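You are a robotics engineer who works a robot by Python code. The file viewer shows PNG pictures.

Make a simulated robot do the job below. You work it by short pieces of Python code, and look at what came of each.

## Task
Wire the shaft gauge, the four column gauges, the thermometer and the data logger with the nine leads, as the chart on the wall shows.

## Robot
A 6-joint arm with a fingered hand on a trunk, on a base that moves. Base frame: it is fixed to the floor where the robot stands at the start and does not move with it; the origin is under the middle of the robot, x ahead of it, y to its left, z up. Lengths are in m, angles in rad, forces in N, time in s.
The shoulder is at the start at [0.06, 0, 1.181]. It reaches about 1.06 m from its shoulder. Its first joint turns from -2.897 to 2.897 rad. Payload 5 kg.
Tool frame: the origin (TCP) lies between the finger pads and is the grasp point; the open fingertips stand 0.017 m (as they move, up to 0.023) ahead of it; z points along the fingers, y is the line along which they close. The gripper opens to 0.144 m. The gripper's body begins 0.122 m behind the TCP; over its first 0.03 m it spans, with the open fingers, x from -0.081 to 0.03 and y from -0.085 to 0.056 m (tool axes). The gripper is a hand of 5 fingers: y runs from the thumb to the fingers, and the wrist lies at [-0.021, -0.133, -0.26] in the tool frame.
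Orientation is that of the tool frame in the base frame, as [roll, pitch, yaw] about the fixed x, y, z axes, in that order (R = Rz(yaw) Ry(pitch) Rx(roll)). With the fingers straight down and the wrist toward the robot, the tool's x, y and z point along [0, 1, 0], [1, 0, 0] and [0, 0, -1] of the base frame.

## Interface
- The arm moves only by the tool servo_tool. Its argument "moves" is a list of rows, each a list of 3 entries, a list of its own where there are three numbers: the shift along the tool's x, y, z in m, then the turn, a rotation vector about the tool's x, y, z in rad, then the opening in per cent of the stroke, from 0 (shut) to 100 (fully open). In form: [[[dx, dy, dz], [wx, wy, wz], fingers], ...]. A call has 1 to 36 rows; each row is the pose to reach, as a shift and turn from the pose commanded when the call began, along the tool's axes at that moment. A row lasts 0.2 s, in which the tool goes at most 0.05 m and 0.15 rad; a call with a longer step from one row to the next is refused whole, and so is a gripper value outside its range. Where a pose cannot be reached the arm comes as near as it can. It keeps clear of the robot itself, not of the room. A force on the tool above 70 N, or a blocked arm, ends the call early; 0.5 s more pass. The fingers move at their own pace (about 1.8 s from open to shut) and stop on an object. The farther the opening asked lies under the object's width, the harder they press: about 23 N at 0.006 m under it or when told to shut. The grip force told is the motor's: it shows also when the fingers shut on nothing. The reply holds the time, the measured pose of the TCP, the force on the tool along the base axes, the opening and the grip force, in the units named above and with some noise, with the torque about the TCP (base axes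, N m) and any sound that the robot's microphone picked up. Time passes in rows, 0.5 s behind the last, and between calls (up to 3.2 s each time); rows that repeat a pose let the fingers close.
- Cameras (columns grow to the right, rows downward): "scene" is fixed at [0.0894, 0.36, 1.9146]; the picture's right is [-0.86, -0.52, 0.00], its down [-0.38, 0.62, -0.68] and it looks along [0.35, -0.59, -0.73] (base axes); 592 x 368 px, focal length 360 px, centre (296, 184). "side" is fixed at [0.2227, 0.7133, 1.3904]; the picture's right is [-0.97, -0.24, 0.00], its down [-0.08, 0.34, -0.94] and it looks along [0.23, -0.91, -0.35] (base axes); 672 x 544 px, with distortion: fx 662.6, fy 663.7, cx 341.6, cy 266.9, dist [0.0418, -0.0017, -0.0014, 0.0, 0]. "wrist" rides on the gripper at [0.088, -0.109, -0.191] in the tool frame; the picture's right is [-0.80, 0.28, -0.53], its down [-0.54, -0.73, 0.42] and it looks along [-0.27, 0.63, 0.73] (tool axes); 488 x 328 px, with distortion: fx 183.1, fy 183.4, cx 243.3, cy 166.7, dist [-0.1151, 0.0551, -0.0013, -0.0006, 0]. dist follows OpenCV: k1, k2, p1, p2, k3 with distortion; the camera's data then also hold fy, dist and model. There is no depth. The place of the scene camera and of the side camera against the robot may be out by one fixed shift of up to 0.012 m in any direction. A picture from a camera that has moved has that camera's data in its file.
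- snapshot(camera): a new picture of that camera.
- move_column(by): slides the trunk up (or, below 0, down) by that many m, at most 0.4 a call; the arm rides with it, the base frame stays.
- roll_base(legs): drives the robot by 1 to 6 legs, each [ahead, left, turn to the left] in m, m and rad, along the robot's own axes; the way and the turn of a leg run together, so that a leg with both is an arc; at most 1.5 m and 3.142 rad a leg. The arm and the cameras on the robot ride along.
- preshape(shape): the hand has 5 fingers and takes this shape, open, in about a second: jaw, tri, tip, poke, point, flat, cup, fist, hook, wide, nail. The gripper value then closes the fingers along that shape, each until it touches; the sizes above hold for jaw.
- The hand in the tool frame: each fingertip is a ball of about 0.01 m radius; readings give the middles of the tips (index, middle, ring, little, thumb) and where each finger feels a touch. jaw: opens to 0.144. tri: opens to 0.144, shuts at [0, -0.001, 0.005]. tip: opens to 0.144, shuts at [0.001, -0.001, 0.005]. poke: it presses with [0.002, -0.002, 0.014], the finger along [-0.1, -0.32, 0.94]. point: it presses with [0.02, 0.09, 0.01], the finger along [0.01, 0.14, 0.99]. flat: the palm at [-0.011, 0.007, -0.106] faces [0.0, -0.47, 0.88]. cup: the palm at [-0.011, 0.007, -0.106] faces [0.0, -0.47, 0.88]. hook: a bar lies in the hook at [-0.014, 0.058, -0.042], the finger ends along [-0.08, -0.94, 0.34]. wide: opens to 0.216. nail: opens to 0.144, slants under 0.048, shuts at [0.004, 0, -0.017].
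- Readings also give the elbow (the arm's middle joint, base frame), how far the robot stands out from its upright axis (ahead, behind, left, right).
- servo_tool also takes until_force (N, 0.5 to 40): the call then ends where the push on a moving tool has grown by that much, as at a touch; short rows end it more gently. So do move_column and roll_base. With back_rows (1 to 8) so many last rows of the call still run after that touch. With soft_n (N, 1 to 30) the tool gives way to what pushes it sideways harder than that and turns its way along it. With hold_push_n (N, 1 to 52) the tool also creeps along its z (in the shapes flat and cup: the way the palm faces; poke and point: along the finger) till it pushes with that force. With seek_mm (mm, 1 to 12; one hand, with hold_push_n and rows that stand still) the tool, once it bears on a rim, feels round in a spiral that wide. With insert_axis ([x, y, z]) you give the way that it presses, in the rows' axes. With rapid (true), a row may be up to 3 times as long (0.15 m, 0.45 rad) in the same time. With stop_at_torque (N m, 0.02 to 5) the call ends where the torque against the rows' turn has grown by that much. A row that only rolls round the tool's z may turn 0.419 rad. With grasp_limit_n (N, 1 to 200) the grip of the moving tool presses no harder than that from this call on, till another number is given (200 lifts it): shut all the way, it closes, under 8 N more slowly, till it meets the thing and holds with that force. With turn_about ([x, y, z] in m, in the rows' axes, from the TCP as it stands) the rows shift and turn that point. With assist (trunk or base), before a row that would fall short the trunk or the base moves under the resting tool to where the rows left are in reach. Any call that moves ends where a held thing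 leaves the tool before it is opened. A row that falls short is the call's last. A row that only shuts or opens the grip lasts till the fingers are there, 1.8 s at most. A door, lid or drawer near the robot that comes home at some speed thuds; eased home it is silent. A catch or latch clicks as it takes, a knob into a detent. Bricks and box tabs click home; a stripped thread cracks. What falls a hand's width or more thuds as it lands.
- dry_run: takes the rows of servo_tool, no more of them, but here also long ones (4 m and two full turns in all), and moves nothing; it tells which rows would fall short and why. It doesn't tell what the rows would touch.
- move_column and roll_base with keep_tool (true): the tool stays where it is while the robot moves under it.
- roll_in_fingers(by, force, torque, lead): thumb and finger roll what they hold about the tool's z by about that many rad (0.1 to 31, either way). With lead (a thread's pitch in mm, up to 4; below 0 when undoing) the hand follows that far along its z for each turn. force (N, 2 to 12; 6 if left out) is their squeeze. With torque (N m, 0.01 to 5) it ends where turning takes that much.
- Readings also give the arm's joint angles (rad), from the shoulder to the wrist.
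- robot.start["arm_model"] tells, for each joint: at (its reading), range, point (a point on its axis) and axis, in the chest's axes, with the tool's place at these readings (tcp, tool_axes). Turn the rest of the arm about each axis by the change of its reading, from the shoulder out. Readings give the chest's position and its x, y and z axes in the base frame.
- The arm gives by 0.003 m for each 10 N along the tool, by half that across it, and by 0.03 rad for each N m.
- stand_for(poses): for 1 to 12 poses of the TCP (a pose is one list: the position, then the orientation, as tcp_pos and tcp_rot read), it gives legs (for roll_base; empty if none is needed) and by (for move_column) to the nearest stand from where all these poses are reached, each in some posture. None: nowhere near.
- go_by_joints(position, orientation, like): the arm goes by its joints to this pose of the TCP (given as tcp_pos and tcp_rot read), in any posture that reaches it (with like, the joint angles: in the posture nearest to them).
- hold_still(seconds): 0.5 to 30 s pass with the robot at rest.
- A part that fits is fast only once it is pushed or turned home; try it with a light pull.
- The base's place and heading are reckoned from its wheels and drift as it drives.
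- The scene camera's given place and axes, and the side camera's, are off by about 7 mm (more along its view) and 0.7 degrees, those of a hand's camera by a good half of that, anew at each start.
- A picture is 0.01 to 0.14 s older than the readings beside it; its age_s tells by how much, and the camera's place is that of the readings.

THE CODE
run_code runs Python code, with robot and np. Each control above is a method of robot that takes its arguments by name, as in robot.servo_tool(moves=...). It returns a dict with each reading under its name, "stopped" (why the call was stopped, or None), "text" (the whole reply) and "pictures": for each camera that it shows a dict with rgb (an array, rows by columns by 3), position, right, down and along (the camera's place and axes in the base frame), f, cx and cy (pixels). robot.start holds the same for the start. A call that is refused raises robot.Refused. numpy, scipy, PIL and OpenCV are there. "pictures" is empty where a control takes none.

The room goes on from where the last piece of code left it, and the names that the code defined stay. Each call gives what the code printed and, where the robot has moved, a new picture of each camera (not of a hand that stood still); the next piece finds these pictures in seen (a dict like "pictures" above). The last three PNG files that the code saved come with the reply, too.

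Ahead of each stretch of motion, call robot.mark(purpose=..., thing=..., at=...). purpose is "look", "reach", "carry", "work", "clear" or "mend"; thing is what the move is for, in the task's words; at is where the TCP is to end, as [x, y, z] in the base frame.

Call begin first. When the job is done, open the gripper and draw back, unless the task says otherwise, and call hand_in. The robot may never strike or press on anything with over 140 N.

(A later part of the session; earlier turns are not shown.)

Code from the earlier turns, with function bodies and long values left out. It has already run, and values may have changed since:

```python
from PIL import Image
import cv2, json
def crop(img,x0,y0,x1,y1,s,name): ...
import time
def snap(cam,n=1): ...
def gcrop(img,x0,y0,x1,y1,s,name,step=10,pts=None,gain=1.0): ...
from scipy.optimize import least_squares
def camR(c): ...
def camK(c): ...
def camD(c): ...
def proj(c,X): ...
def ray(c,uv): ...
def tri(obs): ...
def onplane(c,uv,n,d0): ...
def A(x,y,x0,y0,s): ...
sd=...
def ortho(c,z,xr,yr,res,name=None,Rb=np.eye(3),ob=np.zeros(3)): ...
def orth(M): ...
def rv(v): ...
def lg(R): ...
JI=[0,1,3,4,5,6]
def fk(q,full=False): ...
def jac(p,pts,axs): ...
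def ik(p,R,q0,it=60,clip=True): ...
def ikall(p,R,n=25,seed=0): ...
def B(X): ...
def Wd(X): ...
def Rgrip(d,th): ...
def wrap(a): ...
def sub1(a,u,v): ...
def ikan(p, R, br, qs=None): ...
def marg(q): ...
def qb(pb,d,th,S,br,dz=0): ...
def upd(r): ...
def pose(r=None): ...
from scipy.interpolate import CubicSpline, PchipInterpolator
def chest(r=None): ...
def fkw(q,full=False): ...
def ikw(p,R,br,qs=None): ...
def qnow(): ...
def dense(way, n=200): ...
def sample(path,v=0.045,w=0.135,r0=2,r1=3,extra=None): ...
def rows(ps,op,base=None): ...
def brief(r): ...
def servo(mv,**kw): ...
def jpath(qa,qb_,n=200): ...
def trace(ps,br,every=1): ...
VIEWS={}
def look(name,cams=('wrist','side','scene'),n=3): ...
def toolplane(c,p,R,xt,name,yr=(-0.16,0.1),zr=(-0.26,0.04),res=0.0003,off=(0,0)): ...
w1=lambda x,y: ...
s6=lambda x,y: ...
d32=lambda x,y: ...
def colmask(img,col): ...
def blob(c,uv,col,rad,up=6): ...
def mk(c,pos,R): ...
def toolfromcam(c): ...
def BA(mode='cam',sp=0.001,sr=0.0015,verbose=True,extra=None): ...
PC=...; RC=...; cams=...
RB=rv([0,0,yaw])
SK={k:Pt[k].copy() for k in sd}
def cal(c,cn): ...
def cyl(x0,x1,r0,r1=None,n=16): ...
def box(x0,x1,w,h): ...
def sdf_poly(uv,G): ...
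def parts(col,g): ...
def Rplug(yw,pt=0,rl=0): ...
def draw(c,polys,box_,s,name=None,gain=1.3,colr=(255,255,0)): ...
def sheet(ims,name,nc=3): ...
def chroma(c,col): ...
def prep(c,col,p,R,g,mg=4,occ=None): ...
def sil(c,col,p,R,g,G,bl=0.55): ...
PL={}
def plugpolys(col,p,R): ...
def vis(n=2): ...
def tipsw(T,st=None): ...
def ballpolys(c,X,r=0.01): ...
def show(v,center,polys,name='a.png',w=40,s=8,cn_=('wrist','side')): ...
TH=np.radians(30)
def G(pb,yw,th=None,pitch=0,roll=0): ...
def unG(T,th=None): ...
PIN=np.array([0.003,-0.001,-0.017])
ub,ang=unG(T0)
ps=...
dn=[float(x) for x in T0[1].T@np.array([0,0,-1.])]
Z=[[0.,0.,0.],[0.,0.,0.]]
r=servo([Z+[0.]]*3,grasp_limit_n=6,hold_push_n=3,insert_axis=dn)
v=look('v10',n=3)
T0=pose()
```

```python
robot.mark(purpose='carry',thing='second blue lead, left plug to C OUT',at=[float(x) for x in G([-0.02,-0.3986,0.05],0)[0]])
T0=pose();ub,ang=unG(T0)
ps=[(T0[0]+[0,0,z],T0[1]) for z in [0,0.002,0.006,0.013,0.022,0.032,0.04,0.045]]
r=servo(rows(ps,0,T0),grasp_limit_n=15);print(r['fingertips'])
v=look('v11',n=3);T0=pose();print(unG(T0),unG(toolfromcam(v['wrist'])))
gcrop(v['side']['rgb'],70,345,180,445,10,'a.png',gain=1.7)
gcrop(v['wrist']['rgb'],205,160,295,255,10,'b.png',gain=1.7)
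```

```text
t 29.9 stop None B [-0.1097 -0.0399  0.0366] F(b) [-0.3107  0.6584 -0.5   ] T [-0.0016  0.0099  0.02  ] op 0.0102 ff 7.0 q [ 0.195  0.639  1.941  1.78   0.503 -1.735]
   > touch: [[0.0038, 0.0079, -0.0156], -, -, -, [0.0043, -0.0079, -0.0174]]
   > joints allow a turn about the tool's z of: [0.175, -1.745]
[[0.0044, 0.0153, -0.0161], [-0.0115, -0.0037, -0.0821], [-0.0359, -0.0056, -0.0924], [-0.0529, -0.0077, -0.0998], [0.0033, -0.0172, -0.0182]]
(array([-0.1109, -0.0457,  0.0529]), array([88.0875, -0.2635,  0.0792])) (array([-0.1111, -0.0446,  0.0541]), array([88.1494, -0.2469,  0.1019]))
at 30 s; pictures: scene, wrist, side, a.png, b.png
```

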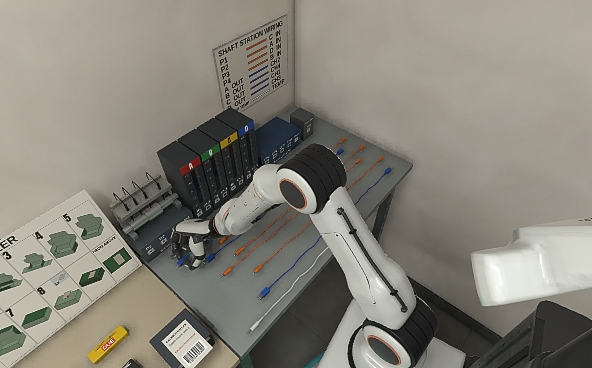

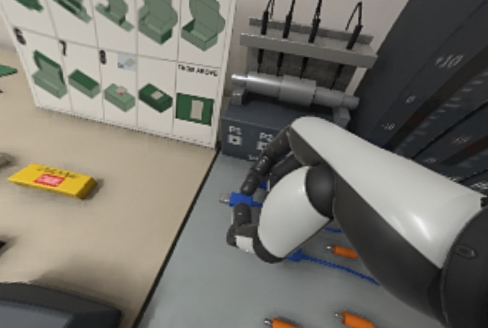

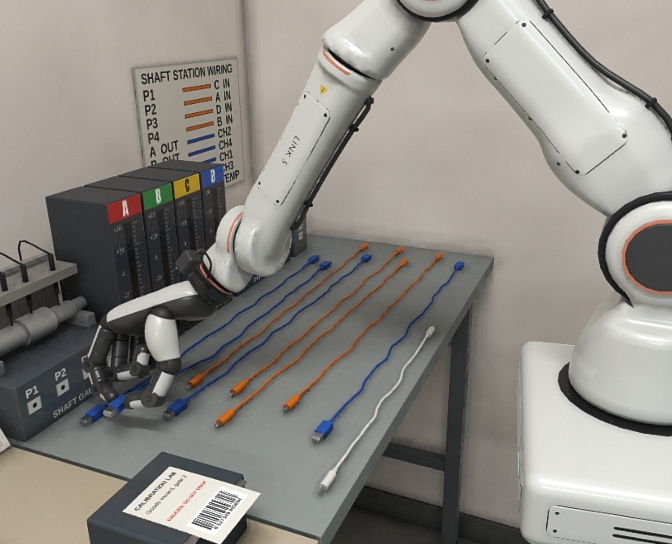

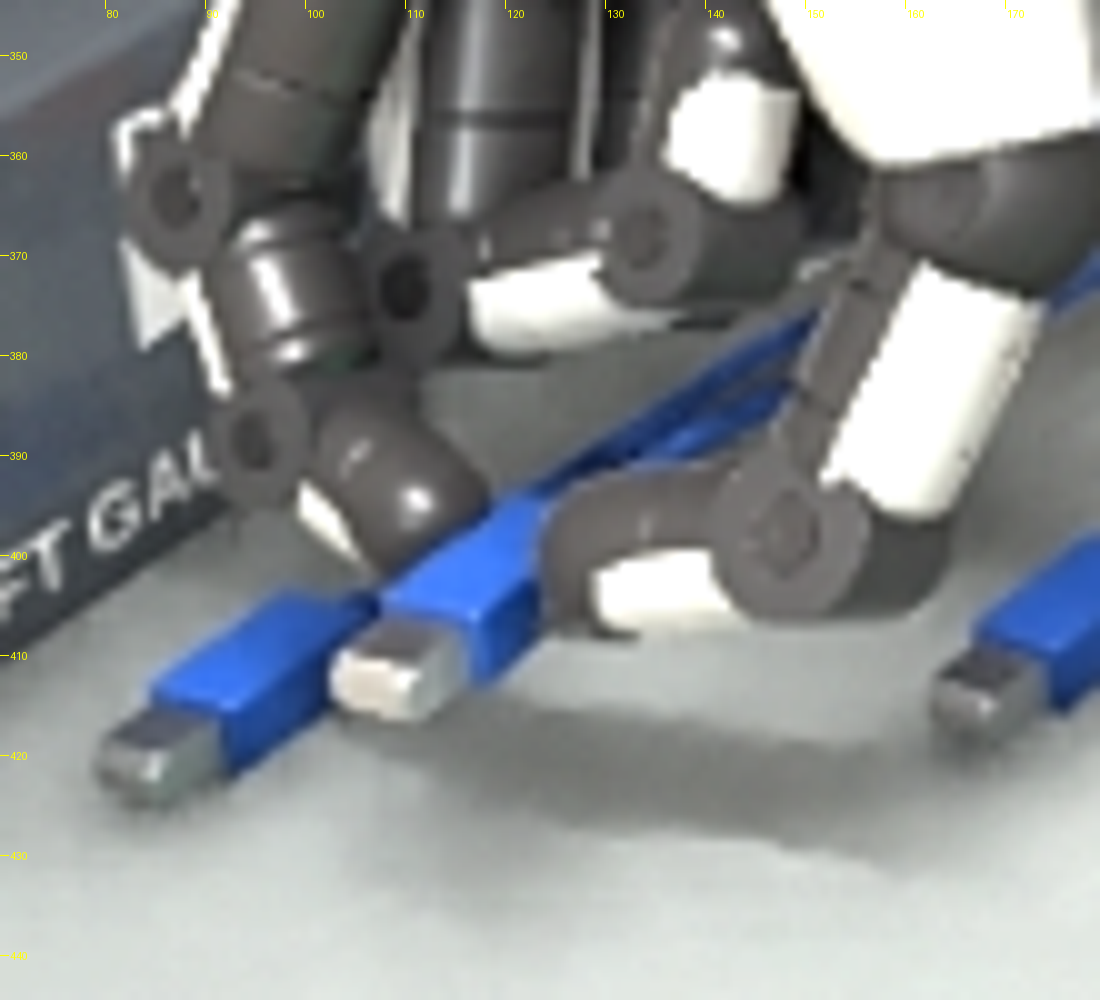

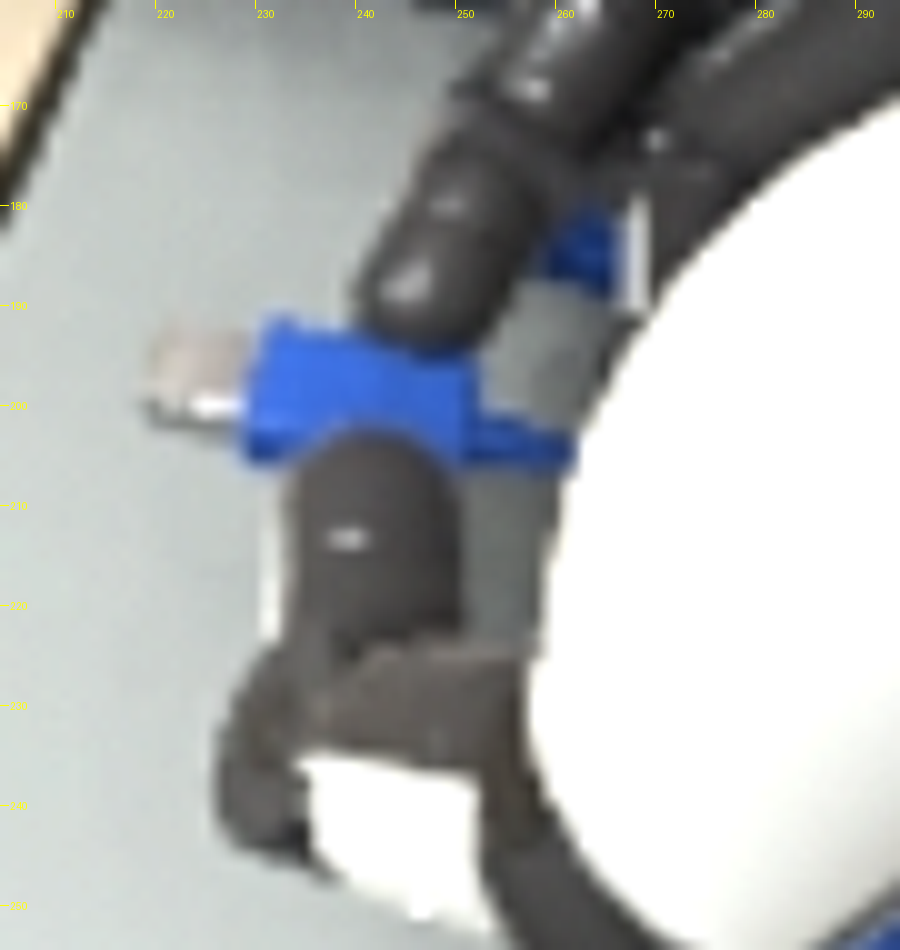

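```python
from scipy.special import erf
YCC=np.array([[0.299,0.587,0.114],[-0.1687,-0.3313,0.5],[0.5,-0.4187,-0.0813]])
BL={'wrist':(0.62,1.15),'side':(0.62,1.1),'scene':(0.5,0.9)}
def camname(c): return {328:'wrist',544:'side',368:'scene'}[c['rgb'].shape[0]]
def cover(uv,Gp,bls):
    # blurred cover of a convex polygon, for each blur
    h=cv2.convexHull(uv.astype(np.float32),returnPoints=False).ravel();Pq=uv[h]
    if len(Pq)<3: return [np.zeros(len(Gp)) for b in bls]
    E=np.roll(Pq,-1,0)-Pq;Ln=np.linalg.norm(E,axis=1)+1e-12;N=np.c_[E[:,1],-E[:,0]]/Ln[:,None]
    if (N[0]@(Pq.mean(0)-Pq[0]))>0:N=-N
    D=Gp@N.T-(N*Pq).sum(1);d=D.max(1)
    return [0.5-0.5*erf(d/(b*1.414)) for b in bls]
SS=4
class Win:
    # a window of a picture, drawn at SS times the size and blurred down
    def __init__(s,c,hullpts,mg,excl=(),exmg=1.5):
        s.c=c;s.bl=BL[camname(c)];uv=proj(c,hullpts);Hh,Ww=c['rgb'].shape[:2]
        s.x0,s.y0=np.maximum(np.floor(uv.min(0)-mg-3).astype(int),0);x1,y1=np.minimum(np.ceil(uv.max(0)+mg+4).astype(int),[Ww,Hh])
        s.w=max(x1-s.x0,1);s.h=max(y1-s.y0,1)
        X,Y=np.meshgrid(np.arange(s.w)+s.x0,np.arange(s.h)+s.y0);Gp=np.c_[X.ravel(),Y.ravel()].astype(float)
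        ok=(sdf_poly(uv,Gp)<mg)&(Gp[:,0]<Ww)&(Gp[:,1]<Hh)
        for e in excl: ok&=sdf_poly(proj(c,e),Gp)>exmg
        s.ok=ok;s.G=Gp[ok];gi=s.G.astype(int)
        f=c['f32'] if 'f32' in c else c['rgb'].astype(np.float32)
        s.Y=f[gi[:,1],gi[:,0]]@YCC.T
        s.S=2;X,Y=np.meshgrid((np.arange(s.w*s.S)+0.5)/s.S-0.5+s.x0,(np.arange(s.h*s.S)+0.5)/s.S-0.5+s.y0);s.GS=np.c_[X.ravel(),Y.ravel()]
        s.n=(s.G-s.G.mean(0))/10 if ok.any() else s.G
    def res(s,layers,c=None,ret=False,wc=1.3):
        # layers: back to front, each (points, shade) with shade None or a pair of 3D points (the axis of a round body)
        c=c or s.c;maps=[np.ones(len(s.GS))];owner=[0]
        for X,sh in layers:
            uv=proj(c,X);d=sdf_poly(uv,s.GS);a=np.clip(0.5-d*s.S,0,1)
            maps=[m*(1-a) for m in maps];maps.append(a)
            if sh is not None:
                q=proj(c,sh);t=q[1]-q[0];t/=np.linalg.norm(t)+1e-9;n=np.array([-t[1],t[0]]);wv=np.abs((uv-q[0])@n).max();z=np.clip((s.GS-q[0])@n/wv,-1,1)
                maps+= [a*z*0.5,a*(z*z-0.33)*0.4]
        M=np.stack(maps,1).reshape(s.h*s.S,s.w*s.S,-1).astype(np.float32);out=[];fit=[]
        for b,ch,wt in ((s.bl[0],[0],1),(s.bl[1],[1,2],wc)):
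            Mb=cv2.GaussianBlur(M.astype(np.float64),(0,0),max(np.sqrt(max(b*b-0.085,0.01))*s.S,0.3),borderType=cv2.BORDER_REPLICATE).reshape(s.h,s.S,s.w,s.S,-1).mean((1,3)).reshape(s.h*s.w,-1)[s.ok]
            Am=np.c_[Mb,Mb[:,:1]*s.n];y=s.Y[:,ch];mu=y.mean(0)
            co=np.linalg.solve(Am.T@Am+0.02*np.eye(Am.shape[1]),Am.T@(y-mu));out.append(((Am@co+mu-y)*wt).ravel());fit.append(Am@co+mu)
        if ret: return np.concatenate(fit,1)
        return np.concatenate(out)/6
def faces(x0,x1,w,h,camloc):
    b=box(x0,x1,w,h);out=[]
    if camloc[0]>x1: out.append(b[b[:,0]==x1])
    if camloc[0]<x0: out.append(b[b[:,0]==x0])
    if abs(camloc[1])>w/2: out.append(b[b[:,1]*camloc[1]>0])
    if abs(camloc[2])>h/2: out.append(b[b[:,2]*camloc[2]>0])
    return out
# g: body length, width, height, tip length, tip width, tip height
GM={'b':np.array([0.028,0.016,0.011,0.012,0.012,0.009]),'o':np.array([0.028,0.012,0.012,0.011,0.0055,0.0055]),'w':np.array([0.032,0.012,0.012,0.014,0.0045,0.0045])}
def layers(col,p,R,c,g=None,cl=None,cable=True):
    g=GM[col] if g is None else g;cl=(c['position']-p)@R if cl is None else cl
    ax=lambda a,b:np.array([[a,0,0],[b,0,0]])
    rel=([(cyl(-g[0]-0.025,-g[0]-0.008,0.002,n=8),None)] if cable else [])+[(cyl(-g[0]-0.011,-g[0],0.0023,0.0037,n=10),None)]
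    if col=='b':
        body=[(box(-g[0],0,g[1],g[2]),None)]+[(f,None) for f in faces(-g[0],0,g[1],g[2],cl)[:-1]]
        tip=[(box(0,g[3],g[4],g[5]),None)]+[(f,None) for f in faces(0,g[3],g[4],g[5],cl)[:-1] if not(cl[0]<0 and np.all(f[:,0]==0))]
    else:
        body=[(cyl(-g[0],0,g[1]/2),ax(-g[0],0))]+([(cyl(0,0,g[1]/2),None)] if cl[0]>0.03 else [(cyl(-g[0],-g[0],g[1]/2),None)] if cl[0]<-g[0]-0.03 else [])
        tip=[(np.r_[cyl(0,g[3]-0.0012,g[4]/2,n=10),cyl(g[3],g[3],g[4]/3.5,n=10)],ax(0,g[3]))]
    Ls=rel+body+tip if cl[0]>0 else tip+rel+body if cl[0]>-g[0] else tip+body+rel
    return [(p+X@R.T,None if sh is None else p+sh@R.T) for X,sh in Ls]
def plughull(col,p,R,back=0.006):
    g=GM[col];X=np.r_[box(-g[0],0,g[1],g[2]) if col=='b' else cyl(-g[0],0,g[1]/2),box(0,g[3],g[4],g[5]),cyl(-g[0]-back,-g[0],0.003)];return p+X@R.T
def sph(X,r):
    d=np.array([[np.cos(a)*np.cos(e),np.sin(a)*np.cos(e),np.sin(e)] for e in np.linspace(-1.3,1.3,7) for a in np.arange(12)*np.pi/6]);return X+r*d
def handhulls(T,st):
    t=np.array(st['fingertips']);i,th_=t[0],t[4]
    if st['shape']=='nail' and st['opening']<0.045: dip=i+[0.002,0.023,-0.009];ip=th_+[0.001,-0.031,-0.007]
    else: dip=i+[0.002,0.012,-0.02];ip=th_+[0,-0.012,-0.026]
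    pip=np.array([0.009,dip[1]+0.02,-0.05]);mcp=np.array([0.002,ip[1]-0.008,-0.072])
    H=[np.r_[sph(i,0.0087),sph(dip,0.011)],np.r_[sph(th_,0.0103),sph(ip,0.013)],np.r_[sph(dip,0.011),sph(pip,0.011)],np.r_[sph(ip,0.013),sph(mcp,0.016)],np.r_[sph(mcp,0.018),sph(np.array([0.002,-0.034,-0.115]),0.023)]]
    return [T[0]+h@T[1].T for h in H]
def lsq(f,x0,sc,nfev=25,loss='soft_l1'):
    sc=np.asarray(sc,float);x0=np.asarray(x0,float)
    def jac_(z):
        r0=f(x0+z*sc);return np.stack([(f(x0+(z+0.1*e)*sc)-r0)/0.1 for e in np.eye(len(z))],1)
    s=least_squares(lambda z:f(x0+z*sc),np.zeros(len(x0)),jac=jac_,loss=loss,max_nfev=nfev,xtol=1e-3,ftol=1e-4,x_scale=1.0)
    try: sg=np.sqrt(np.diag(np.linalg.inv(s.jac.T@s.jac)))*sc
    except Exception: sg=sc*np.nan
    return x0+s.x*sc,sg,s.cost
def fitview(w,Ls,s=10,c=None):
    fit=w.res(Ls,c=c,ret=True)@np.linalg.inv(YCC).T;a=np.zeros((w.h*w.w,3));b=a.copy();a[w.ok]=w.Y@np.linalg.inv(YCC).T;b[w.ok]=fit
    im=np.concatenate([a.reshape(w.h,w.w,3),b.reshape(w.h,w.w,3)],1)
    return Image.fromarray(np.clip(im*1.3,0,255).astype(np.uint8)).resize((im.shape[1]*s,im.shape[0]*s),Image.NEAREST)
t=time.time()
# blue plug's sizes: four plugs in the side picture, the second also in the wrist pictures
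cs=cams['side'];items=[]
for k in ('L1','L2','L4','L8'):
    y=PL[k];pb=np.r_[y[0],y[1]+0.0025,0.0055];items.append((Win(cs,plughull('b',Wd(pb),Rplug(y[3])),3),pb,y[3]))
for vw,k in (('v3','L2'),('v4','L2'),('v8','L2'),('v3','L4'),('v7','L2')):
    v=VIEWS[vw];c=cal(v['wrist'],'wrist');y=PL[k];pb=np.r_[y[0],y[1]+0.0025,0.0055]
    items.append((Win(c,plughull('b',Wd(pb),Rplug(y[3])),4,handhulls(toolfromcam(v['wrist']),v['st'])),pb,y[3]))
def fitflat(w,col,pb,yw,g=None):
    x,sg,cost=lsq(lambda x:w.res(layers(col,Wd([x[0],x[1],pb[2]]),Rplug(x[2]),w.c,g,cl=(w.c['position']-Wd(pb))@Rplug(yw))),[pb[0],pb[1],yw],[0.001,0.001,0.03]);return np.r_[x[:2],pb[2]],x[2],cost
for it in range(3):
    items=[(w,)+fitflat(w,'b',pb,yw)[:2] for w,pb,yw in items]
    f=lambda x:np.concatenate([w.res(layers('b',Wd(pb+[x[7],x[6],0]),Rplug(yw),w.c,x[:6],cl=(w.c['position']-Wd(pb))@Rplug(yw))) for w,pb,yw in items])
    x,sg,cost=lsq(f,np.r_[GM['b'],0,0],[0.001]*8);GM['b']=x[:6];print(x,cost)
items=[(w,)+fitflat(w,'b',pb,yw)[:2] for w,pb,yw in items]
for w,pb,yw in items: print(pb,np.degrees(yw))
sheet([fitview(w,layers('b',Wd(pb),Rplug(yw),w.c),6) for w,pb,yw in items],'a.png',2);print(time.time()-t)
```

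```text
[ 0.028   0.0155  0.0105  0.0118  0.0123  0.0092 -0.      0.0001] 3581.620740892524
[ 0.0279  0.0155  0.0104  0.0118  0.0123  0.0091 -0.      0.    ] 3546.298455414584
[ 0.0278  0.0155  0.0104  0.0118  0.0123  0.009  -0.      0.    ] 3542.1245670215235
[-0.044  -0.0463  0.0055] 89.47014559125425
[-0.0943 -0.0248  0.0055] 90.62556092707825
[-0.1427 -0.1024  0.0055] 89.256145832049
[-0.363  -0.1312  0.0055] 88.85832478266764
[-0.0946 -0.028   0.0055] 91.5016553050582
[-0.0934 -0.0266  0.0055] 91.5343354386208
[-0.0961 -0.0272  0.0055] 91.37016686679922
[-0.142  -0.105   0.0055] 87.58480797182621
[-0.0947 -0.0276  0.0055] 91.32069536451162
40.624757528305054
at 30 s; pictures: a.png
```

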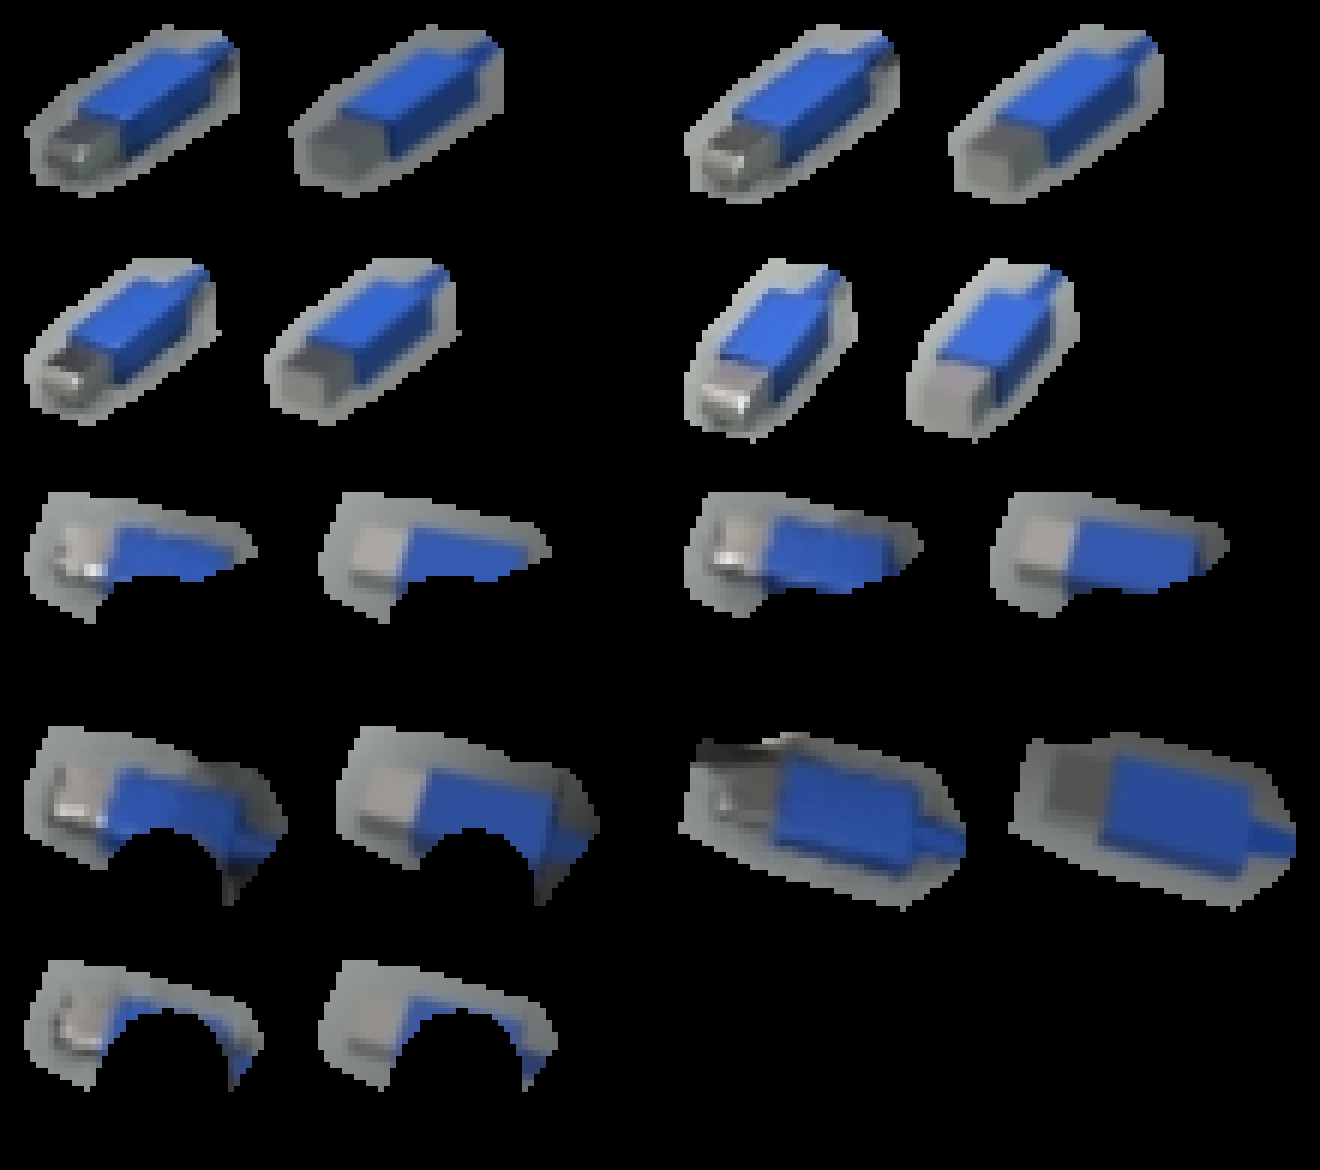

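```python
def stype(k): return 'b' if k in('AO','BO','CO','DO','CH1','CH2','CH3','CH4') else 'w' if k in('TEMP','RT') else 'o'
GS={'b':np.array([0.021,0.019,0.013,0.010]),'o':np.array([0.02,0.02,0.007,0.007]),'w':np.array([0.02,0.02,0.005,0.005])}
def slayers(t,X,g=None):
    g=GS[t] if g is None else g
    pl=box(0,0,g[0],g[1])[:4];ho=box(0,0,g[2],g[3])[:4] if t=='b' else cyl(0,0,g[2]/2)[:16]
    return [(X+pl@RB.T,None),(X+ho@RB.T,None)]
def swin(c,k,X,excl=(),mg=None):
    g=GS[stype(k)];H=X+(box(0,0,g[0]+0.012,g[1]+0.007)[:4]+[0,0,-0.002])@RB.T
    return Win(c,H,0.3,excl)
def fitsock(c,k,X,excl=(),g=None,it=2):
    for i in range(it):
        w=swin(c,k,X,excl)
        if w.ok.sum()<25: return None
        x,sg,cost=lsq(lambda x:w.res(slayers(stype(k),X+RB@[0,x[0],x[1]],g),wc=0.1),[0,0],[0.001,0.001]);X=X+RB@[0,x[0],x[1]]
    return X,w,sg,cost
fs={k:fitsock(cs,k,SK[k]) for k in SK}
for t_ in 'bow':
    ks=[k for k in SK if stype(k)==t_]
    x,sg,cost=lsq(lambda x:np.concatenate([fs[k][1].res(slayers(t_,fs[k][0],x),wc=0.1) for k in ks]+[[(x[3]-x[2])*(t_!='b')/0.001]]),GS[t_],[0.001]*4);GS[t_]=x;print(t_,x,sg)
fs={k:fitsock(cs,k,fs[k][0]) for k in SK}
for k in SK: print(k,B(fs[k][0]),proj(cs,fs[k][0])[0]-sd[k])
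sheet([fitview(fs[k][1],slayers(stype(k),fs[k][0]),7) for k in SK],'a.png',4)
# plug in the hand
def inhand(v,col,x0,T=None,cn_=('wrist','side'),sp=0.001,name='b.png',prior=(0.004,0.002,0.003,0.15,0.15,0.08),th=None,xp=None):
    # x: body front in the level grip frame (origin at the pinch), yaw, pitch, roll
    T=T or avgT(v);Rg=T[1]@Rgrip((1,0),TH if th is None else th).T;o=T[0]+T[1]@PIN
    def pl(x,d=np.zeros(3)): return o+d+Rg@x[:3],Rg@rv([0,0,x[3]])@rv([0,-x[4],0])@rv([x[5],0,0])
    cw=mk(v['wrist'],T[0]+T[1]@PC,T[1]@RC);x=np.r_[x0,0,0,0];xp=np.array(x0 if xp is None else xp)
    for it in range(2):
        ws=[]
        for cn in cn_:
            c=cw if cn=='wrist' else cal(v[cn],cn);d=np.zeros(3) if cn=='wrist' else x[6:9];p,R=pl(x,d)
            hh=[h+d for h in handhulls(T,v['st'])]
            if cn=='side': hh=[h for h in hh if np.linalg.norm(h.mean(0)-c['position'])<np.linalg.norm(o-c['position'])+0.03]
            ws.append((cn,Win(c,plughull(col,p,R),3.5,hh,1.0),(c['position']-p)@R))
        def f(x): return np.concatenate([w.res(layers(col,*pl(x,np.zeros(3) if cn=='wrist' else x[6:9]),w.c,cl=cl)) for cn,w,cl in ws]+[3*(x[:6]-xp)/prior,3*x[6:9]/sp])
        x,sg,cost=lsq(f,x,[0.001]*3+[0.03]*3+[0.001]*3)
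    if name: sheet([fitview(w,layers(col,*pl(x,np.zeros(3) if cn=='wrist' else x[6:9]),w.c,cl=cl),9) for cn,w,cl in ws],name,1)
    print('in hand',x[:3],np.degrees(x[3:6]).round(1),'shift',x[6:],'sg',sg[:3],np.degrees(sg[3:6]).round(1),'cost',round(cost))
    return x[:6],x[6:]
def avgT(v):
    a=pose(v['st']);b=toolfromcam(v['wrist']);return (a[0]+b[0])/2,rv(0.5*lg(b[1]@a[1].T))@a[1]
xh,d=inhand(VIEWS['v11'],'b',[0.019,0.001,-0.005,0.03,0,0])
xh2,d=inhand(VIEWS['v10'],'b',[0.019,0.001,-0.005,0.03,0,0],name='c.png')
```

```text
b [0.0207 0.0176 0.0134 0.01  ] [0.0001 0.0001 0.0001 0.0001]
o [0.0213 0.0181 0.0067 0.0067] [0.0001 0.     0.0001 0.001 ]
w [0.0206 0.0179 0.0072 0.0072] [0.0004 0.0003 0.001  0.0014]
P1 [0.     0.0001 0.0438] [0.0416 0.0894]
P2 [ 0.0001 -0.05    0.0438] [0.066  0.0364]
P3 [ 0.     -0.0999  0.0439] [0.0219 0.0539]
P4 [-0.0001 -0.1499  0.044 ] [-0.026  -0.0015]
AI [-0.0001 -0.2008  0.0441] [ 0.0063 -0.0733]
AO [ 0.0001 -0.2391  0.0439] [ 0.1575 -0.0486]
BI [-0.     -0.281   0.0441] [ 0.0266 -0.0747]
BO [-0.0001 -0.3189  0.044 ] [ 0.1913 -0.0257]
CI [-0.0001 -0.361   0.0441] [ 0.1222 -0.0954]
CO [ 0.     -0.3994  0.044 ] [0.2661 0.0805]
DI [-0.0001 -0.4411  0.0441] [-0.0146 -0.0281]
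DO [ 0.0002 -0.48    0.0438] [0.1489 0.1537]
CH1 [-0.     -0.5456  0.0441] [ 0.3348 -0.4222]
CH2 [ 0.0001 -0.5906  0.0439] [ 0.1848 -0.1517]
CH3 [ 0.0001 -0.6354  0.044 ] [ 0.1218 -0.1561]
CH4 [ 0.     -0.6807  0.0441] [-0.001  -0.0898]
TEMP [ 0.     -0.7257  0.0441] [-0.1249  0.1722]
RT [-0.0001 -0.8104  0.0444] [ 0.0013 -0.3273]
in hand [ 0.0186  0.0002 -0.0077] [ 6.2  1.7 -1. ] shift [ 0.0007 -0.0004  0.002 ] sg [0.0001 0.0002 0.0004] [0.3 0.3 0.7] cost 1124
in hand [ 0.0189 -0.0008 -0.0094] [ 8.3  1.9 -3.8] shift [-0.0001 -0.0004  0.0038] sg [0.0001 0.0002 0.0004] [0.3 0.4 0.7] cost 996
at 30 s; pictures: a.png, b.png, c.png
```

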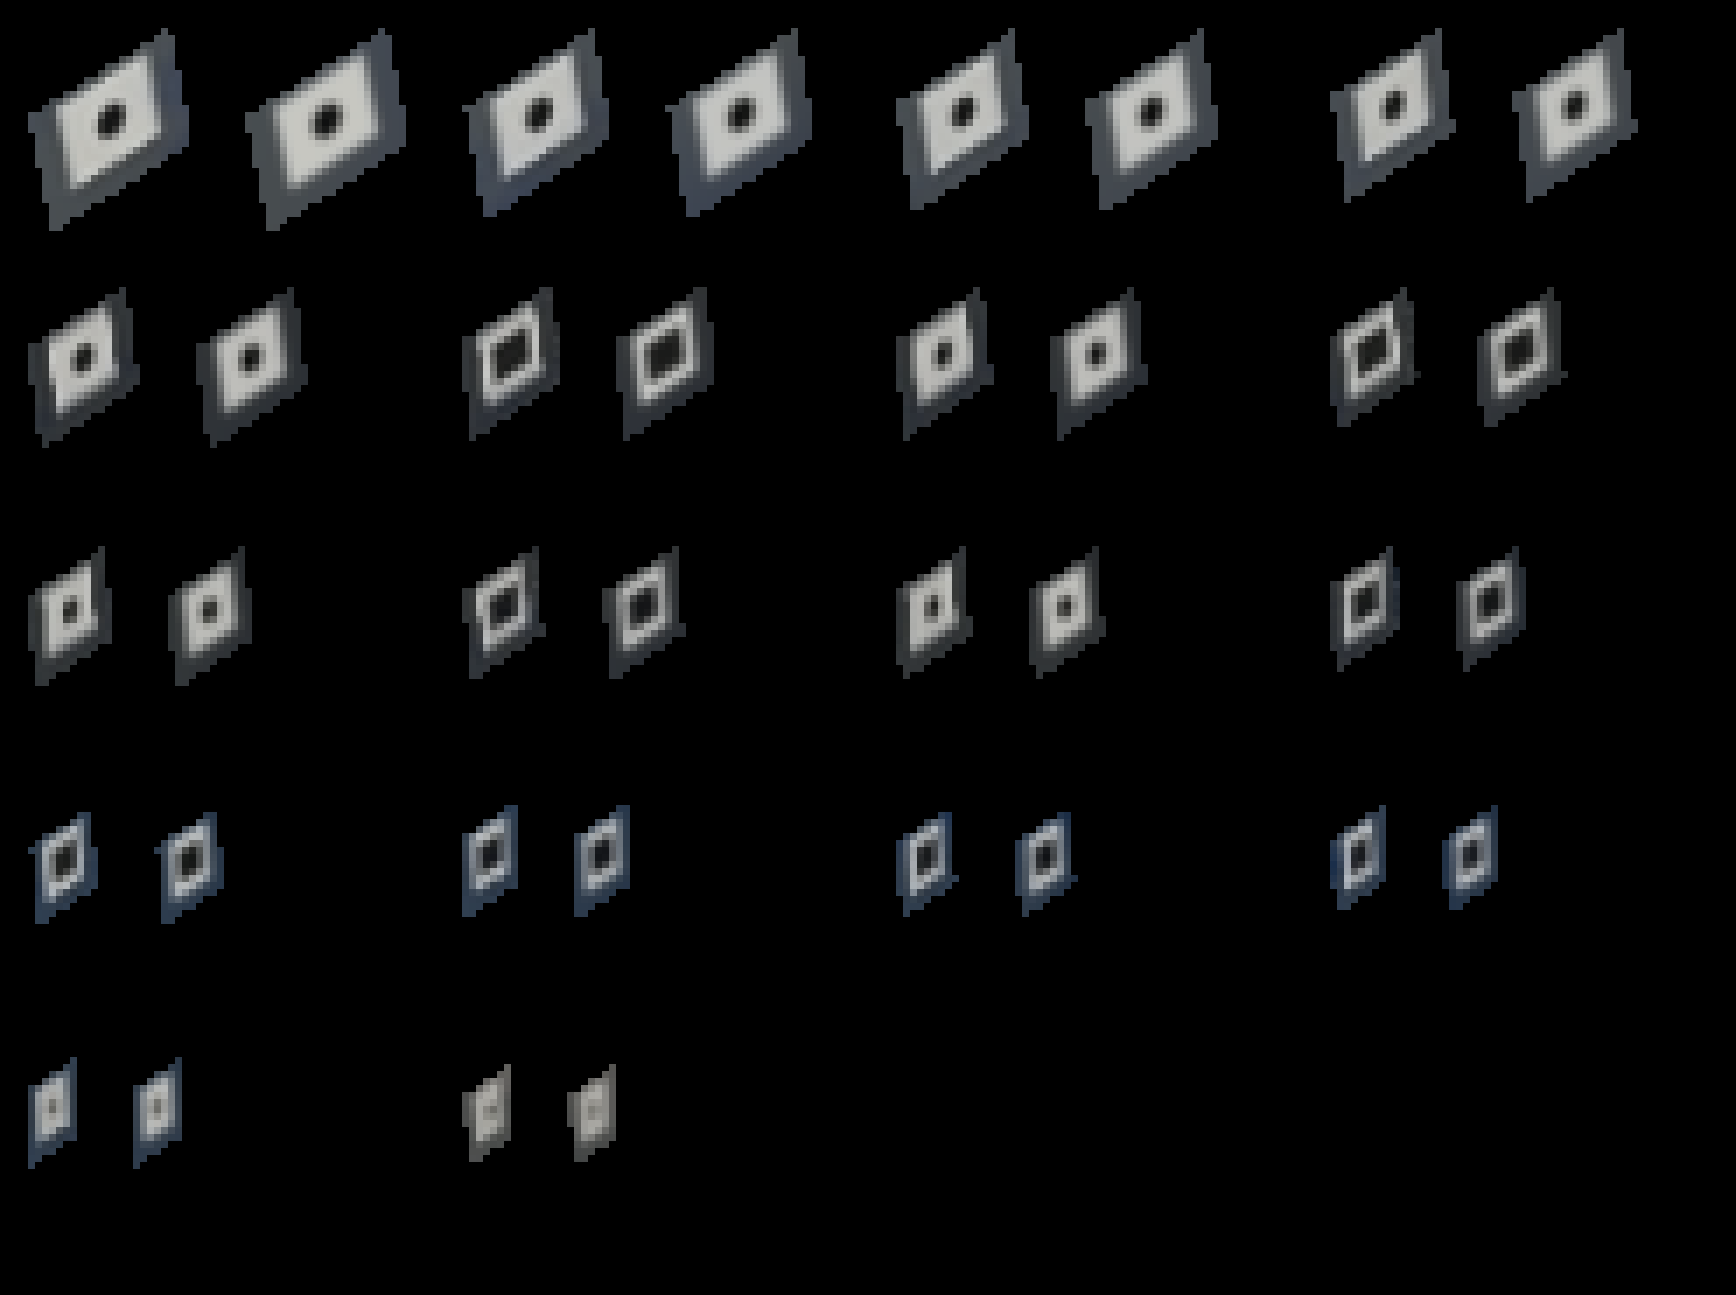

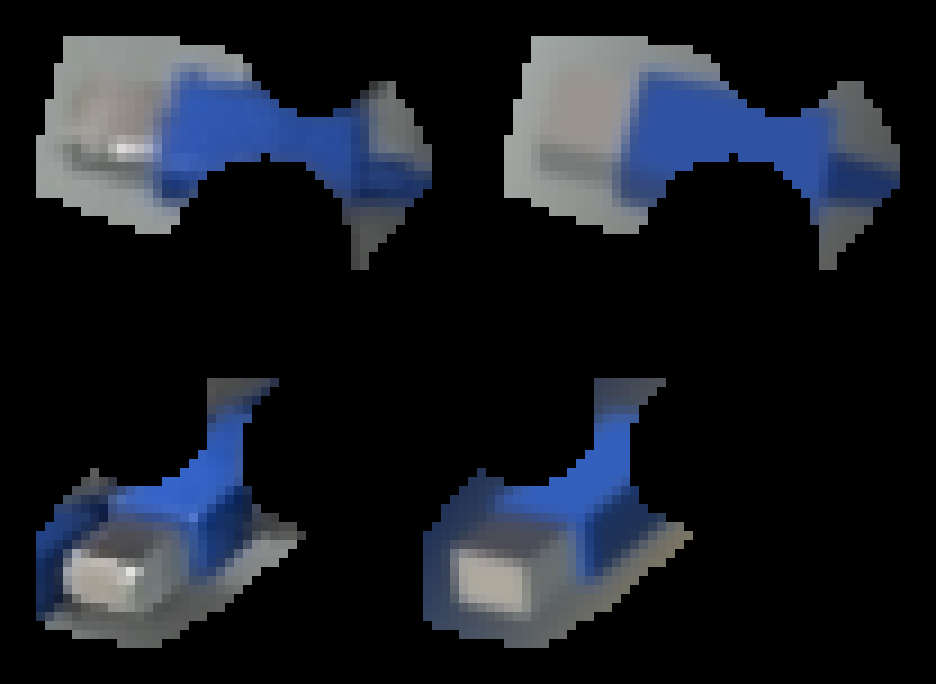

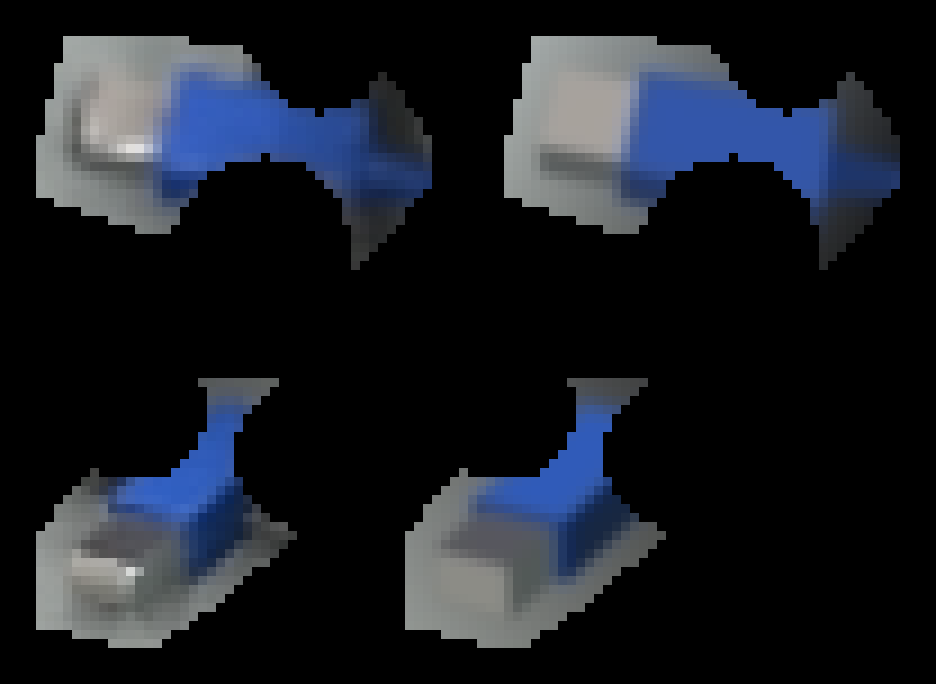

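```python
VS={'P1':0,'P2':-0.05,'P3':-0.1,'P4':-0.15,'AI':-0.201,'AO':-0.239,'BI':-0.281,'BO':-0.319,'CI':-0.361,'CO':-0.399,'DI':-0.441,'DO':-0.479,'CH1':-0.5455,'CH2':-0.5905,'CH3':-0.6355,'CH4':-0.6805,'TEMP':-0.7255,'RT':-0.8105}
D=np.radians
T0=pose()
way=[T0,G([-0.11,-0.12,0.11],D(75)),G([-0.105,-0.27,0.125],D(38)),G([-0.085,-0.38,0.085],D(3)),G([-0.06,-0.401,0.051],D(-6))]
ps=sample(dense(way),v=0.035,w=0.11)
for p,R in ps:
    a=ikw(p,R,1);b=ikw(p,R,-1);print(unG((p,R))[0].round(3),a[JI].round(2),b[4:].round(2))
print(robot.dry_run(moves=rows(ps,0,T0))['text'])
```

```text
[-0.111 -0.054  0.06 ] [ 0.21  0.61  1.96  1.78  0.5  -1.72] [-1.11 -0.5   1.67]
[-0.111 -0.069  0.076] [ 0.23  0.57  1.98  1.77  0.48 -1.68] [-1.13 -0.48  1.7 ]
[-0.11  -0.094  0.097] [ 0.26  0.51  2.01  1.77  0.44 -1.62] [-1.15 -0.44  1.74]
[-0.11  -0.123  0.111] [ 0.29  0.46  2.04  1.84  0.39 -1.6 ] [-1.11 -0.39  1.73]
[-0.109 -0.151  0.115] [ 0.32  0.44  2.07  1.98  0.34 -1.66] [-0.99 -0.34  1.66]
[-0.109 -0.177  0.119] [ 0.33  0.42  2.09  2.16  0.29 -1.75] [-0.84 -0.29  1.54]
[-0.108 -0.201  0.122] [ 0.35  0.41  2.1   2.4   0.25 -1.9 ] [-0.62 -0.25  1.37]
[-0.107 -0.225  0.123] [ 0.35  0.4   2.11  2.73  0.21 -2.13] [-0.31 -0.21  1.11]
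[-0.106 -0.247  0.125] [ 0.36  0.39  2.11  3.14  0.2  -2.46] [ 0.09 -0.2   0.78]
[-0.105 -0.268  0.125] [ 0.36  0.4   2.1  -2.73  0.21 -2.81] [ 0.52 -0.21  0.44]
[-0.103 -0.289  0.124] [ 0.36  0.41  2.09 -2.4   0.25 -3.08] [ 0.87 -0.25  0.19]
[-0.101 -0.309  0.12 ] [ 0.36  0.43  2.07 -2.18  0.31  3.03] [ 1.12 -0.31  0.05]
[-0.099 -0.329  0.114] [ 0.36  0.46  2.04 -2.02  0.38  2.92] [ 1.31 -0.38 -0.03]
[-0.095 -0.347  0.105] [ 0.35  0.5   2.   -1.9   0.45  2.85] [ 1.47 -0.45 -0.06]
[-0.091 -0.365  0.096] [ 0.35  0.55  1.94 -1.8   0.53  2.8 ] [ 1.6  -0.53 -0.07]
[-0.085 -0.381  0.084] [ 0.34  0.61  1.88 -1.72  0.6   2.76] [ 1.73 -0.6  -0.08]
[-0.074 -0.392  0.069] [ 0.33  0.68  1.8  -1.66  0.66  2.73] [ 1.83 -0.66 -0.07]
[-0.065 -0.398  0.057] [ 0.33  0.74  1.74 -1.62  0.7   2.71] [ 1.89 -0.7  -0.07]
[-0.06  -0.401  0.051] [ 0.32  0.76  1.7  -1.6   0.72  2.7 ] [ 1.92 -0.72 -0.07]
would fall short: row 9, 10, 11, 12, 13, 14, 15, 16, 17, 18, 19 (row 9: joint 4 at its end (1 is at the shoulder); short by 0.01 m and 0.052 rad; another posture of the arm reaches the last pose; with assist the robot looks for a place from which the rows are in reach)
fingertips at the last pose, as now bent (base frame): [[0.693, -0.356, 0.912], [0.652, -0.326, 0.962], [0.628, -0.317, 0.959], [0.611, -0.31, 0.956], [0.7, -0.325, 0.914]]
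at 30 s; pictures: scene, wrist, side
```

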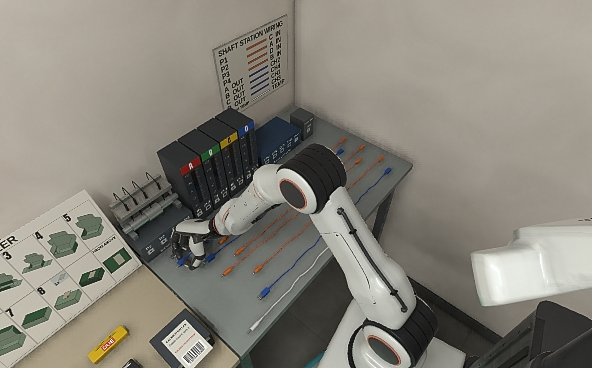

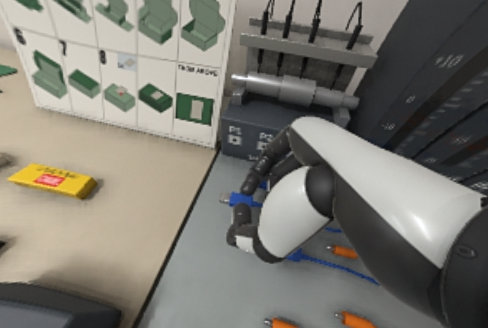

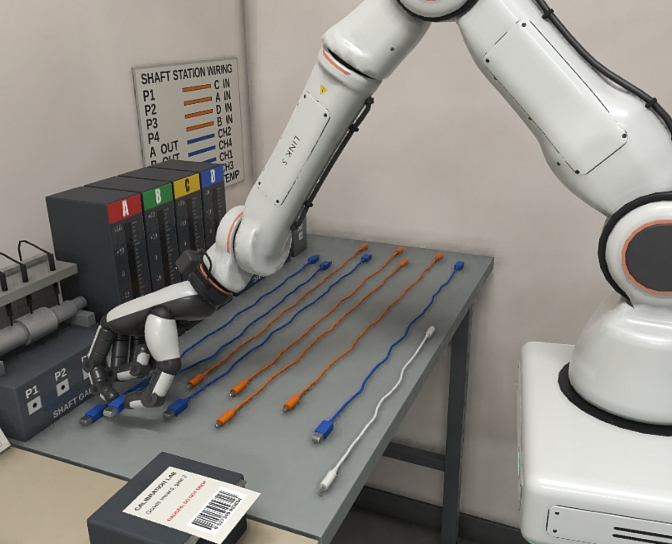

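```python
def hybrid(T0,pts,T1,br,n=120,f0=0.0,f1=1.0,q0=None,qmid=None):
    # the pinch follows a smooth line through pts; the wrist's joints go evenly to the end posture
    qa=ikw(*T0,np.sign(qnow()[5])) if q0 is None else q0;qe=ikw(*T1,br)
    P_=np.array([B(T0[0]+T0[1]@PIN)]+[list(p) for p in pts]+[B(T1[0]+T1[1]@PIN)])
    s=np.r_[0,np.cumsum(np.linalg.norm(np.diff(P_,axis=0),axis=1))];s/=s[-1];t=np.linspace(0,1,n)
    line=PchipInterpolator(s,P_)(t) if len(P_)>2 else P_[0]+np.outer(t,P_[1]-P_[0])
    a=np.clip((t-f0)/(f1-f0),0,1);a=0.6*a+0.4*(a*a*(3-2*a))
    q=qa.copy();out=[];Q=[]
    for i in range(n):
        q[4:]=qa[4:]+(qe[4:]-qa[4:])*a[i]
        if qmid is not None: q[4:]+=np.array(qmid)*4*a[i]*(1-a[i])
        for k in range(10):
            p,R,pp_,ax=fkw(q,True);pc=p+R@PIN;e=Wd(line[i])-pc
            if np.linalg.norm(e)<1e-6:break
            q[[0,1,3]]+=np.linalg.solve(np.cross(ax[:3],pc-pp_[:3]).T,e)
        out.append((p,R));Q.append(q.copy())
    return out,np.array(Q)
HP={'idx':([0.004,0.016,-0.016],0.009),'thumb':([0.003,-0.017,-0.018],0.011),'dip':([0.006,0.045,-0.026],0.011),'pip':([0.009,0.066,-0.05],0.011),'mcp':([0.012,0.05,-0.11],0.014),'ip':([0.003,-0.052,-0.025],0.013),'tmcp':([0.002,-0.06,-0.072],0.016),'tbase':([0.008,-0.034,-0.115],0.026),
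 'mid':([-0.012,0.04,-0.042],0.011),'mid2':([-0.012,0.008,-0.044],0.01),'ring':([-0.036,0.035,-0.05],0.011),'ring2':([-0.036,0.005,-0.053],0.01),'lit':([-0.06,0.025,-0.064],0.01),'lit2':([-0.056,0.0,-0.068],0.01),'palm':([-0.066,0.02,-0.115],0.016),
 'cam':([0.095,-0.115,-0.203],0.026),'flange':([-0.021,-0.08,-0.19],0.043),'wrist':([-0.021,-0.133,-0.26],0.06)}
BOX={'gauge':([0,-0.178,0],[0.15,0.026,0.078]),'gtop':([0.045,-0.178,0],[0.15,0.026,0.2]),'cols':([0,-0.5,0],[0.125,-0.18,0.278]),'logger':([0,-0.752,0],[0.142,-0.518,0.085]),'thermo':([0,-0.842,0],[0.062,-0.78,0.11]),'table':([-0.45,-0.95,-0.03],[0.23,0.6,-0.002]),'wall':([-2,-1.5,-1],[1,-0.975,2]),'back':([0.225,-2,-1],[1,2,2])}
def clear(path,Q=None,skip=(),top=4,verbose=True):
    best={}
    for i,(p,R) in enumerate(path):
        S_=[(k,B(p+R@np.array(x)),r) for k,(x,r) in HP.items()]
        if Q is not None and i%3==0:
            pp_=fkw(Q[i],True)[2];S_+=[('fore',B(pp_[4]+(pp_[2]-pp_[4])*a),0.05+0.02*a) for a in np.linspace(0.05,1,12)]
        for k,x,r in S_:
            for b,(lo,hi) in BOX.items():
                if (k,b) in skip or (b=='table' and k in('idx','thumb','dip','ip')): continue
                d=np.linalg.norm(np.maximum(np.maximum(np.array(lo)-x,x-np.array(hi)),0))-r
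                if d<best.get((k,b),(9,0))[0]: best[(k,b)]=(d,i)
    o=sorted(best.items(),key=lambda a:a[1][0])[:top]
    if verbose: print('clear',[(k,round(d,3),i) for k,(d,i) in o])
    return o
def jrows(path,Q,v=0.04,w=0.125,jq=0.16,**kw):
    return sample(path,v=v,w=w,extra=np.r_[0,np.abs(np.diff(Q,axis=0)).max(1)/jq],**kw)
T1=G([-0.06,-0.401,0.051],D(-6))
path,Q=hybrid(T0,[[-0.11,-0.12,0.11],[-0.105,-0.27,0.125],[-0.085,-0.38,0.085]],T1,-1,f0=0.05,f1=0.97)
clear(path,Q);ps=jrows(path,Q,v=0.035,w=0.11)
for T in ps: print(*[a.round(3) for a in unG(T)])
print(robot.dry_run(moves=rows(ps,0,T0))['text'])
```

```text
clear [(('pip', 'gauge'), 0.034, 0), (('cam', 'cols'), 0.035, 119), (('pip', 'cols'), 0.04, 33), (('ip', 'cols'), 0.046, 119)]
[-0.111 -0.053  0.061] [87.384 -0.267 -0.41 ]
[-0.111 -0.069  0.078] [84.875 -0.384 -0.675]
[-0.11  -0.094  0.098] [78.918 -0.725  0.265]
[-0.11  -0.117  0.109] [72.919 -1.1    1.592]
[-0.11  -0.138  0.113] [66.964 -1.566  3.028]
[-0.109 -0.16   0.117] [60.952 -2.052  4.182]
[-0.109 -0.181  0.12 ] [54.889 -2.525  5.045]
[-0.108 -0.203  0.122] [48.782 -2.948  5.621]
[-0.107 -0.224  0.123] [42.639 -3.286  5.915]
[-0.106 -0.245  0.125] [36.468 -3.503  5.935]
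[-0.105 -0.266  0.125] [30.282 -3.561  5.692]
[-0.104 -0.287  0.124] [24.095 -3.473  5.235]
[-0.101 -0.309  0.119] [17.915 -3.299  4.623]
[-0.098 -0.333  0.111] [11.756 -2.976  3.818]
[-0.093 -0.356  0.101] [ 5.645 -2.41   2.786]
[-0.086 -0.378  0.086] [-0.36  -1.457  1.488]
[-0.075 -0.392  0.07 ] [-4.378 -0.454  0.413]
[-0.065 -0.398  0.057] [-5.861  0.005 -0.   ]
[-0.06  -0.401  0.051] [-6.004  0.012 -0.001]
every row is in reach
fingertips at the last pose, as now bent (base frame): [[0.693, -0.356, 0.912], [0.652, -0.326, 0.962], [0.628, -0.317, 0.959], [0.611, -0.31, 0.956], [0.7, -0.325, 0.914]]
at 30 s; pictures: scene, wrist, side
```

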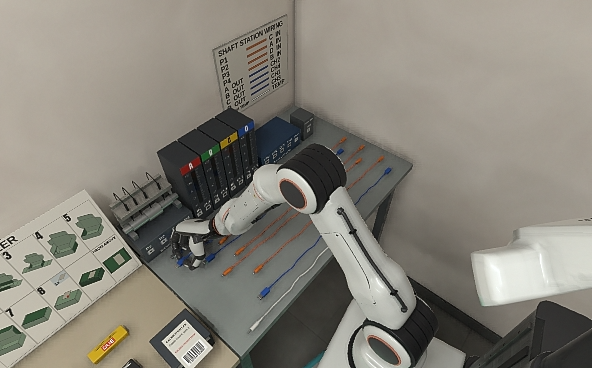

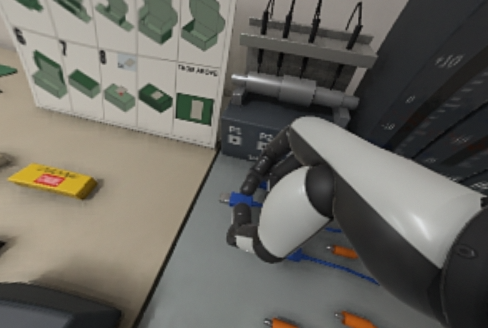

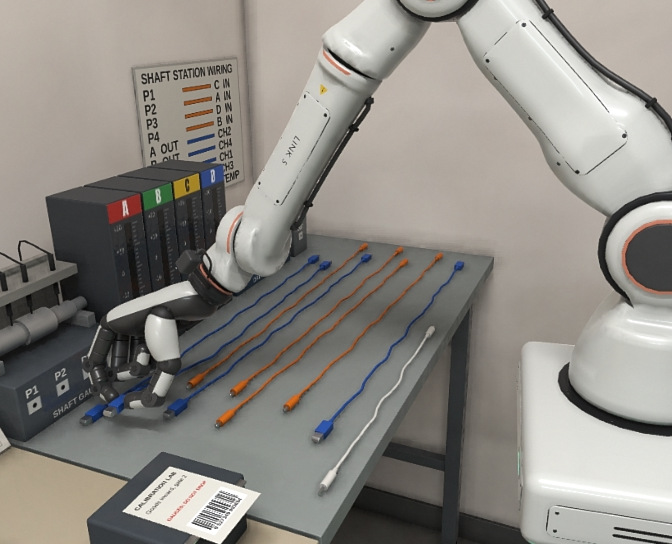

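```python
r=servo(rows(ps,0,T0));print(r['fingertips'])
v=look('v12',n=4);print(unG(pose()),unG(toolfromcam(v['wrist'])))
T=avgT(v);cw=mk(v['wrist'],T[0]+T[1]@PC,T[1]@RC)
gcrop(v['wrist']['rgb'],120,100,320,300,6,'a.png',gain=1.7,pts=proj(cw,np.array([SK[k] for k in ('BO','CI','CO','DI','DO','CH1')])))
gcrop(v['side']['rgb'],130,130,330,370,5,'b.png',gain=1.5)
```

```text
t 34.7 stop None B [-0.0544 -0.4023  0.0338] F(b) [-0.5096  0.0177 -0.1   ] T [-0.0247 -0.0345  0.01  ] op 0.0107 ff 6.5 q [ 0.319  0.764  1.703  1.916 -0.724 -0.063]
   > touch: [[0.0044, 0.0074, -0.0158], -, -, -, [0.0042, -0.0081, -0.0174]]
   > joints allow a turn about the tool's z of: [0.698, -4.887]
[[0.0044, 0.0153, -0.0161], [-0.0122, -0.0036, -0.0836], [-0.0359, -0.0056, -0.0924], [-0.0529, -0.0077, -0.0998], [0.0039, -0.0168, -0.0182]]
(array([-0.0602, -0.4007,  0.05  ]), array([-5.9349,  0.0803,  0.079 ])) (array([-0.0572, -0.4015,  0.052 ]), array([-5.832 ,  0.0242, -0.02  ]))
at 35 s; pictures: scene, wrist, side, a.png, b.png
```

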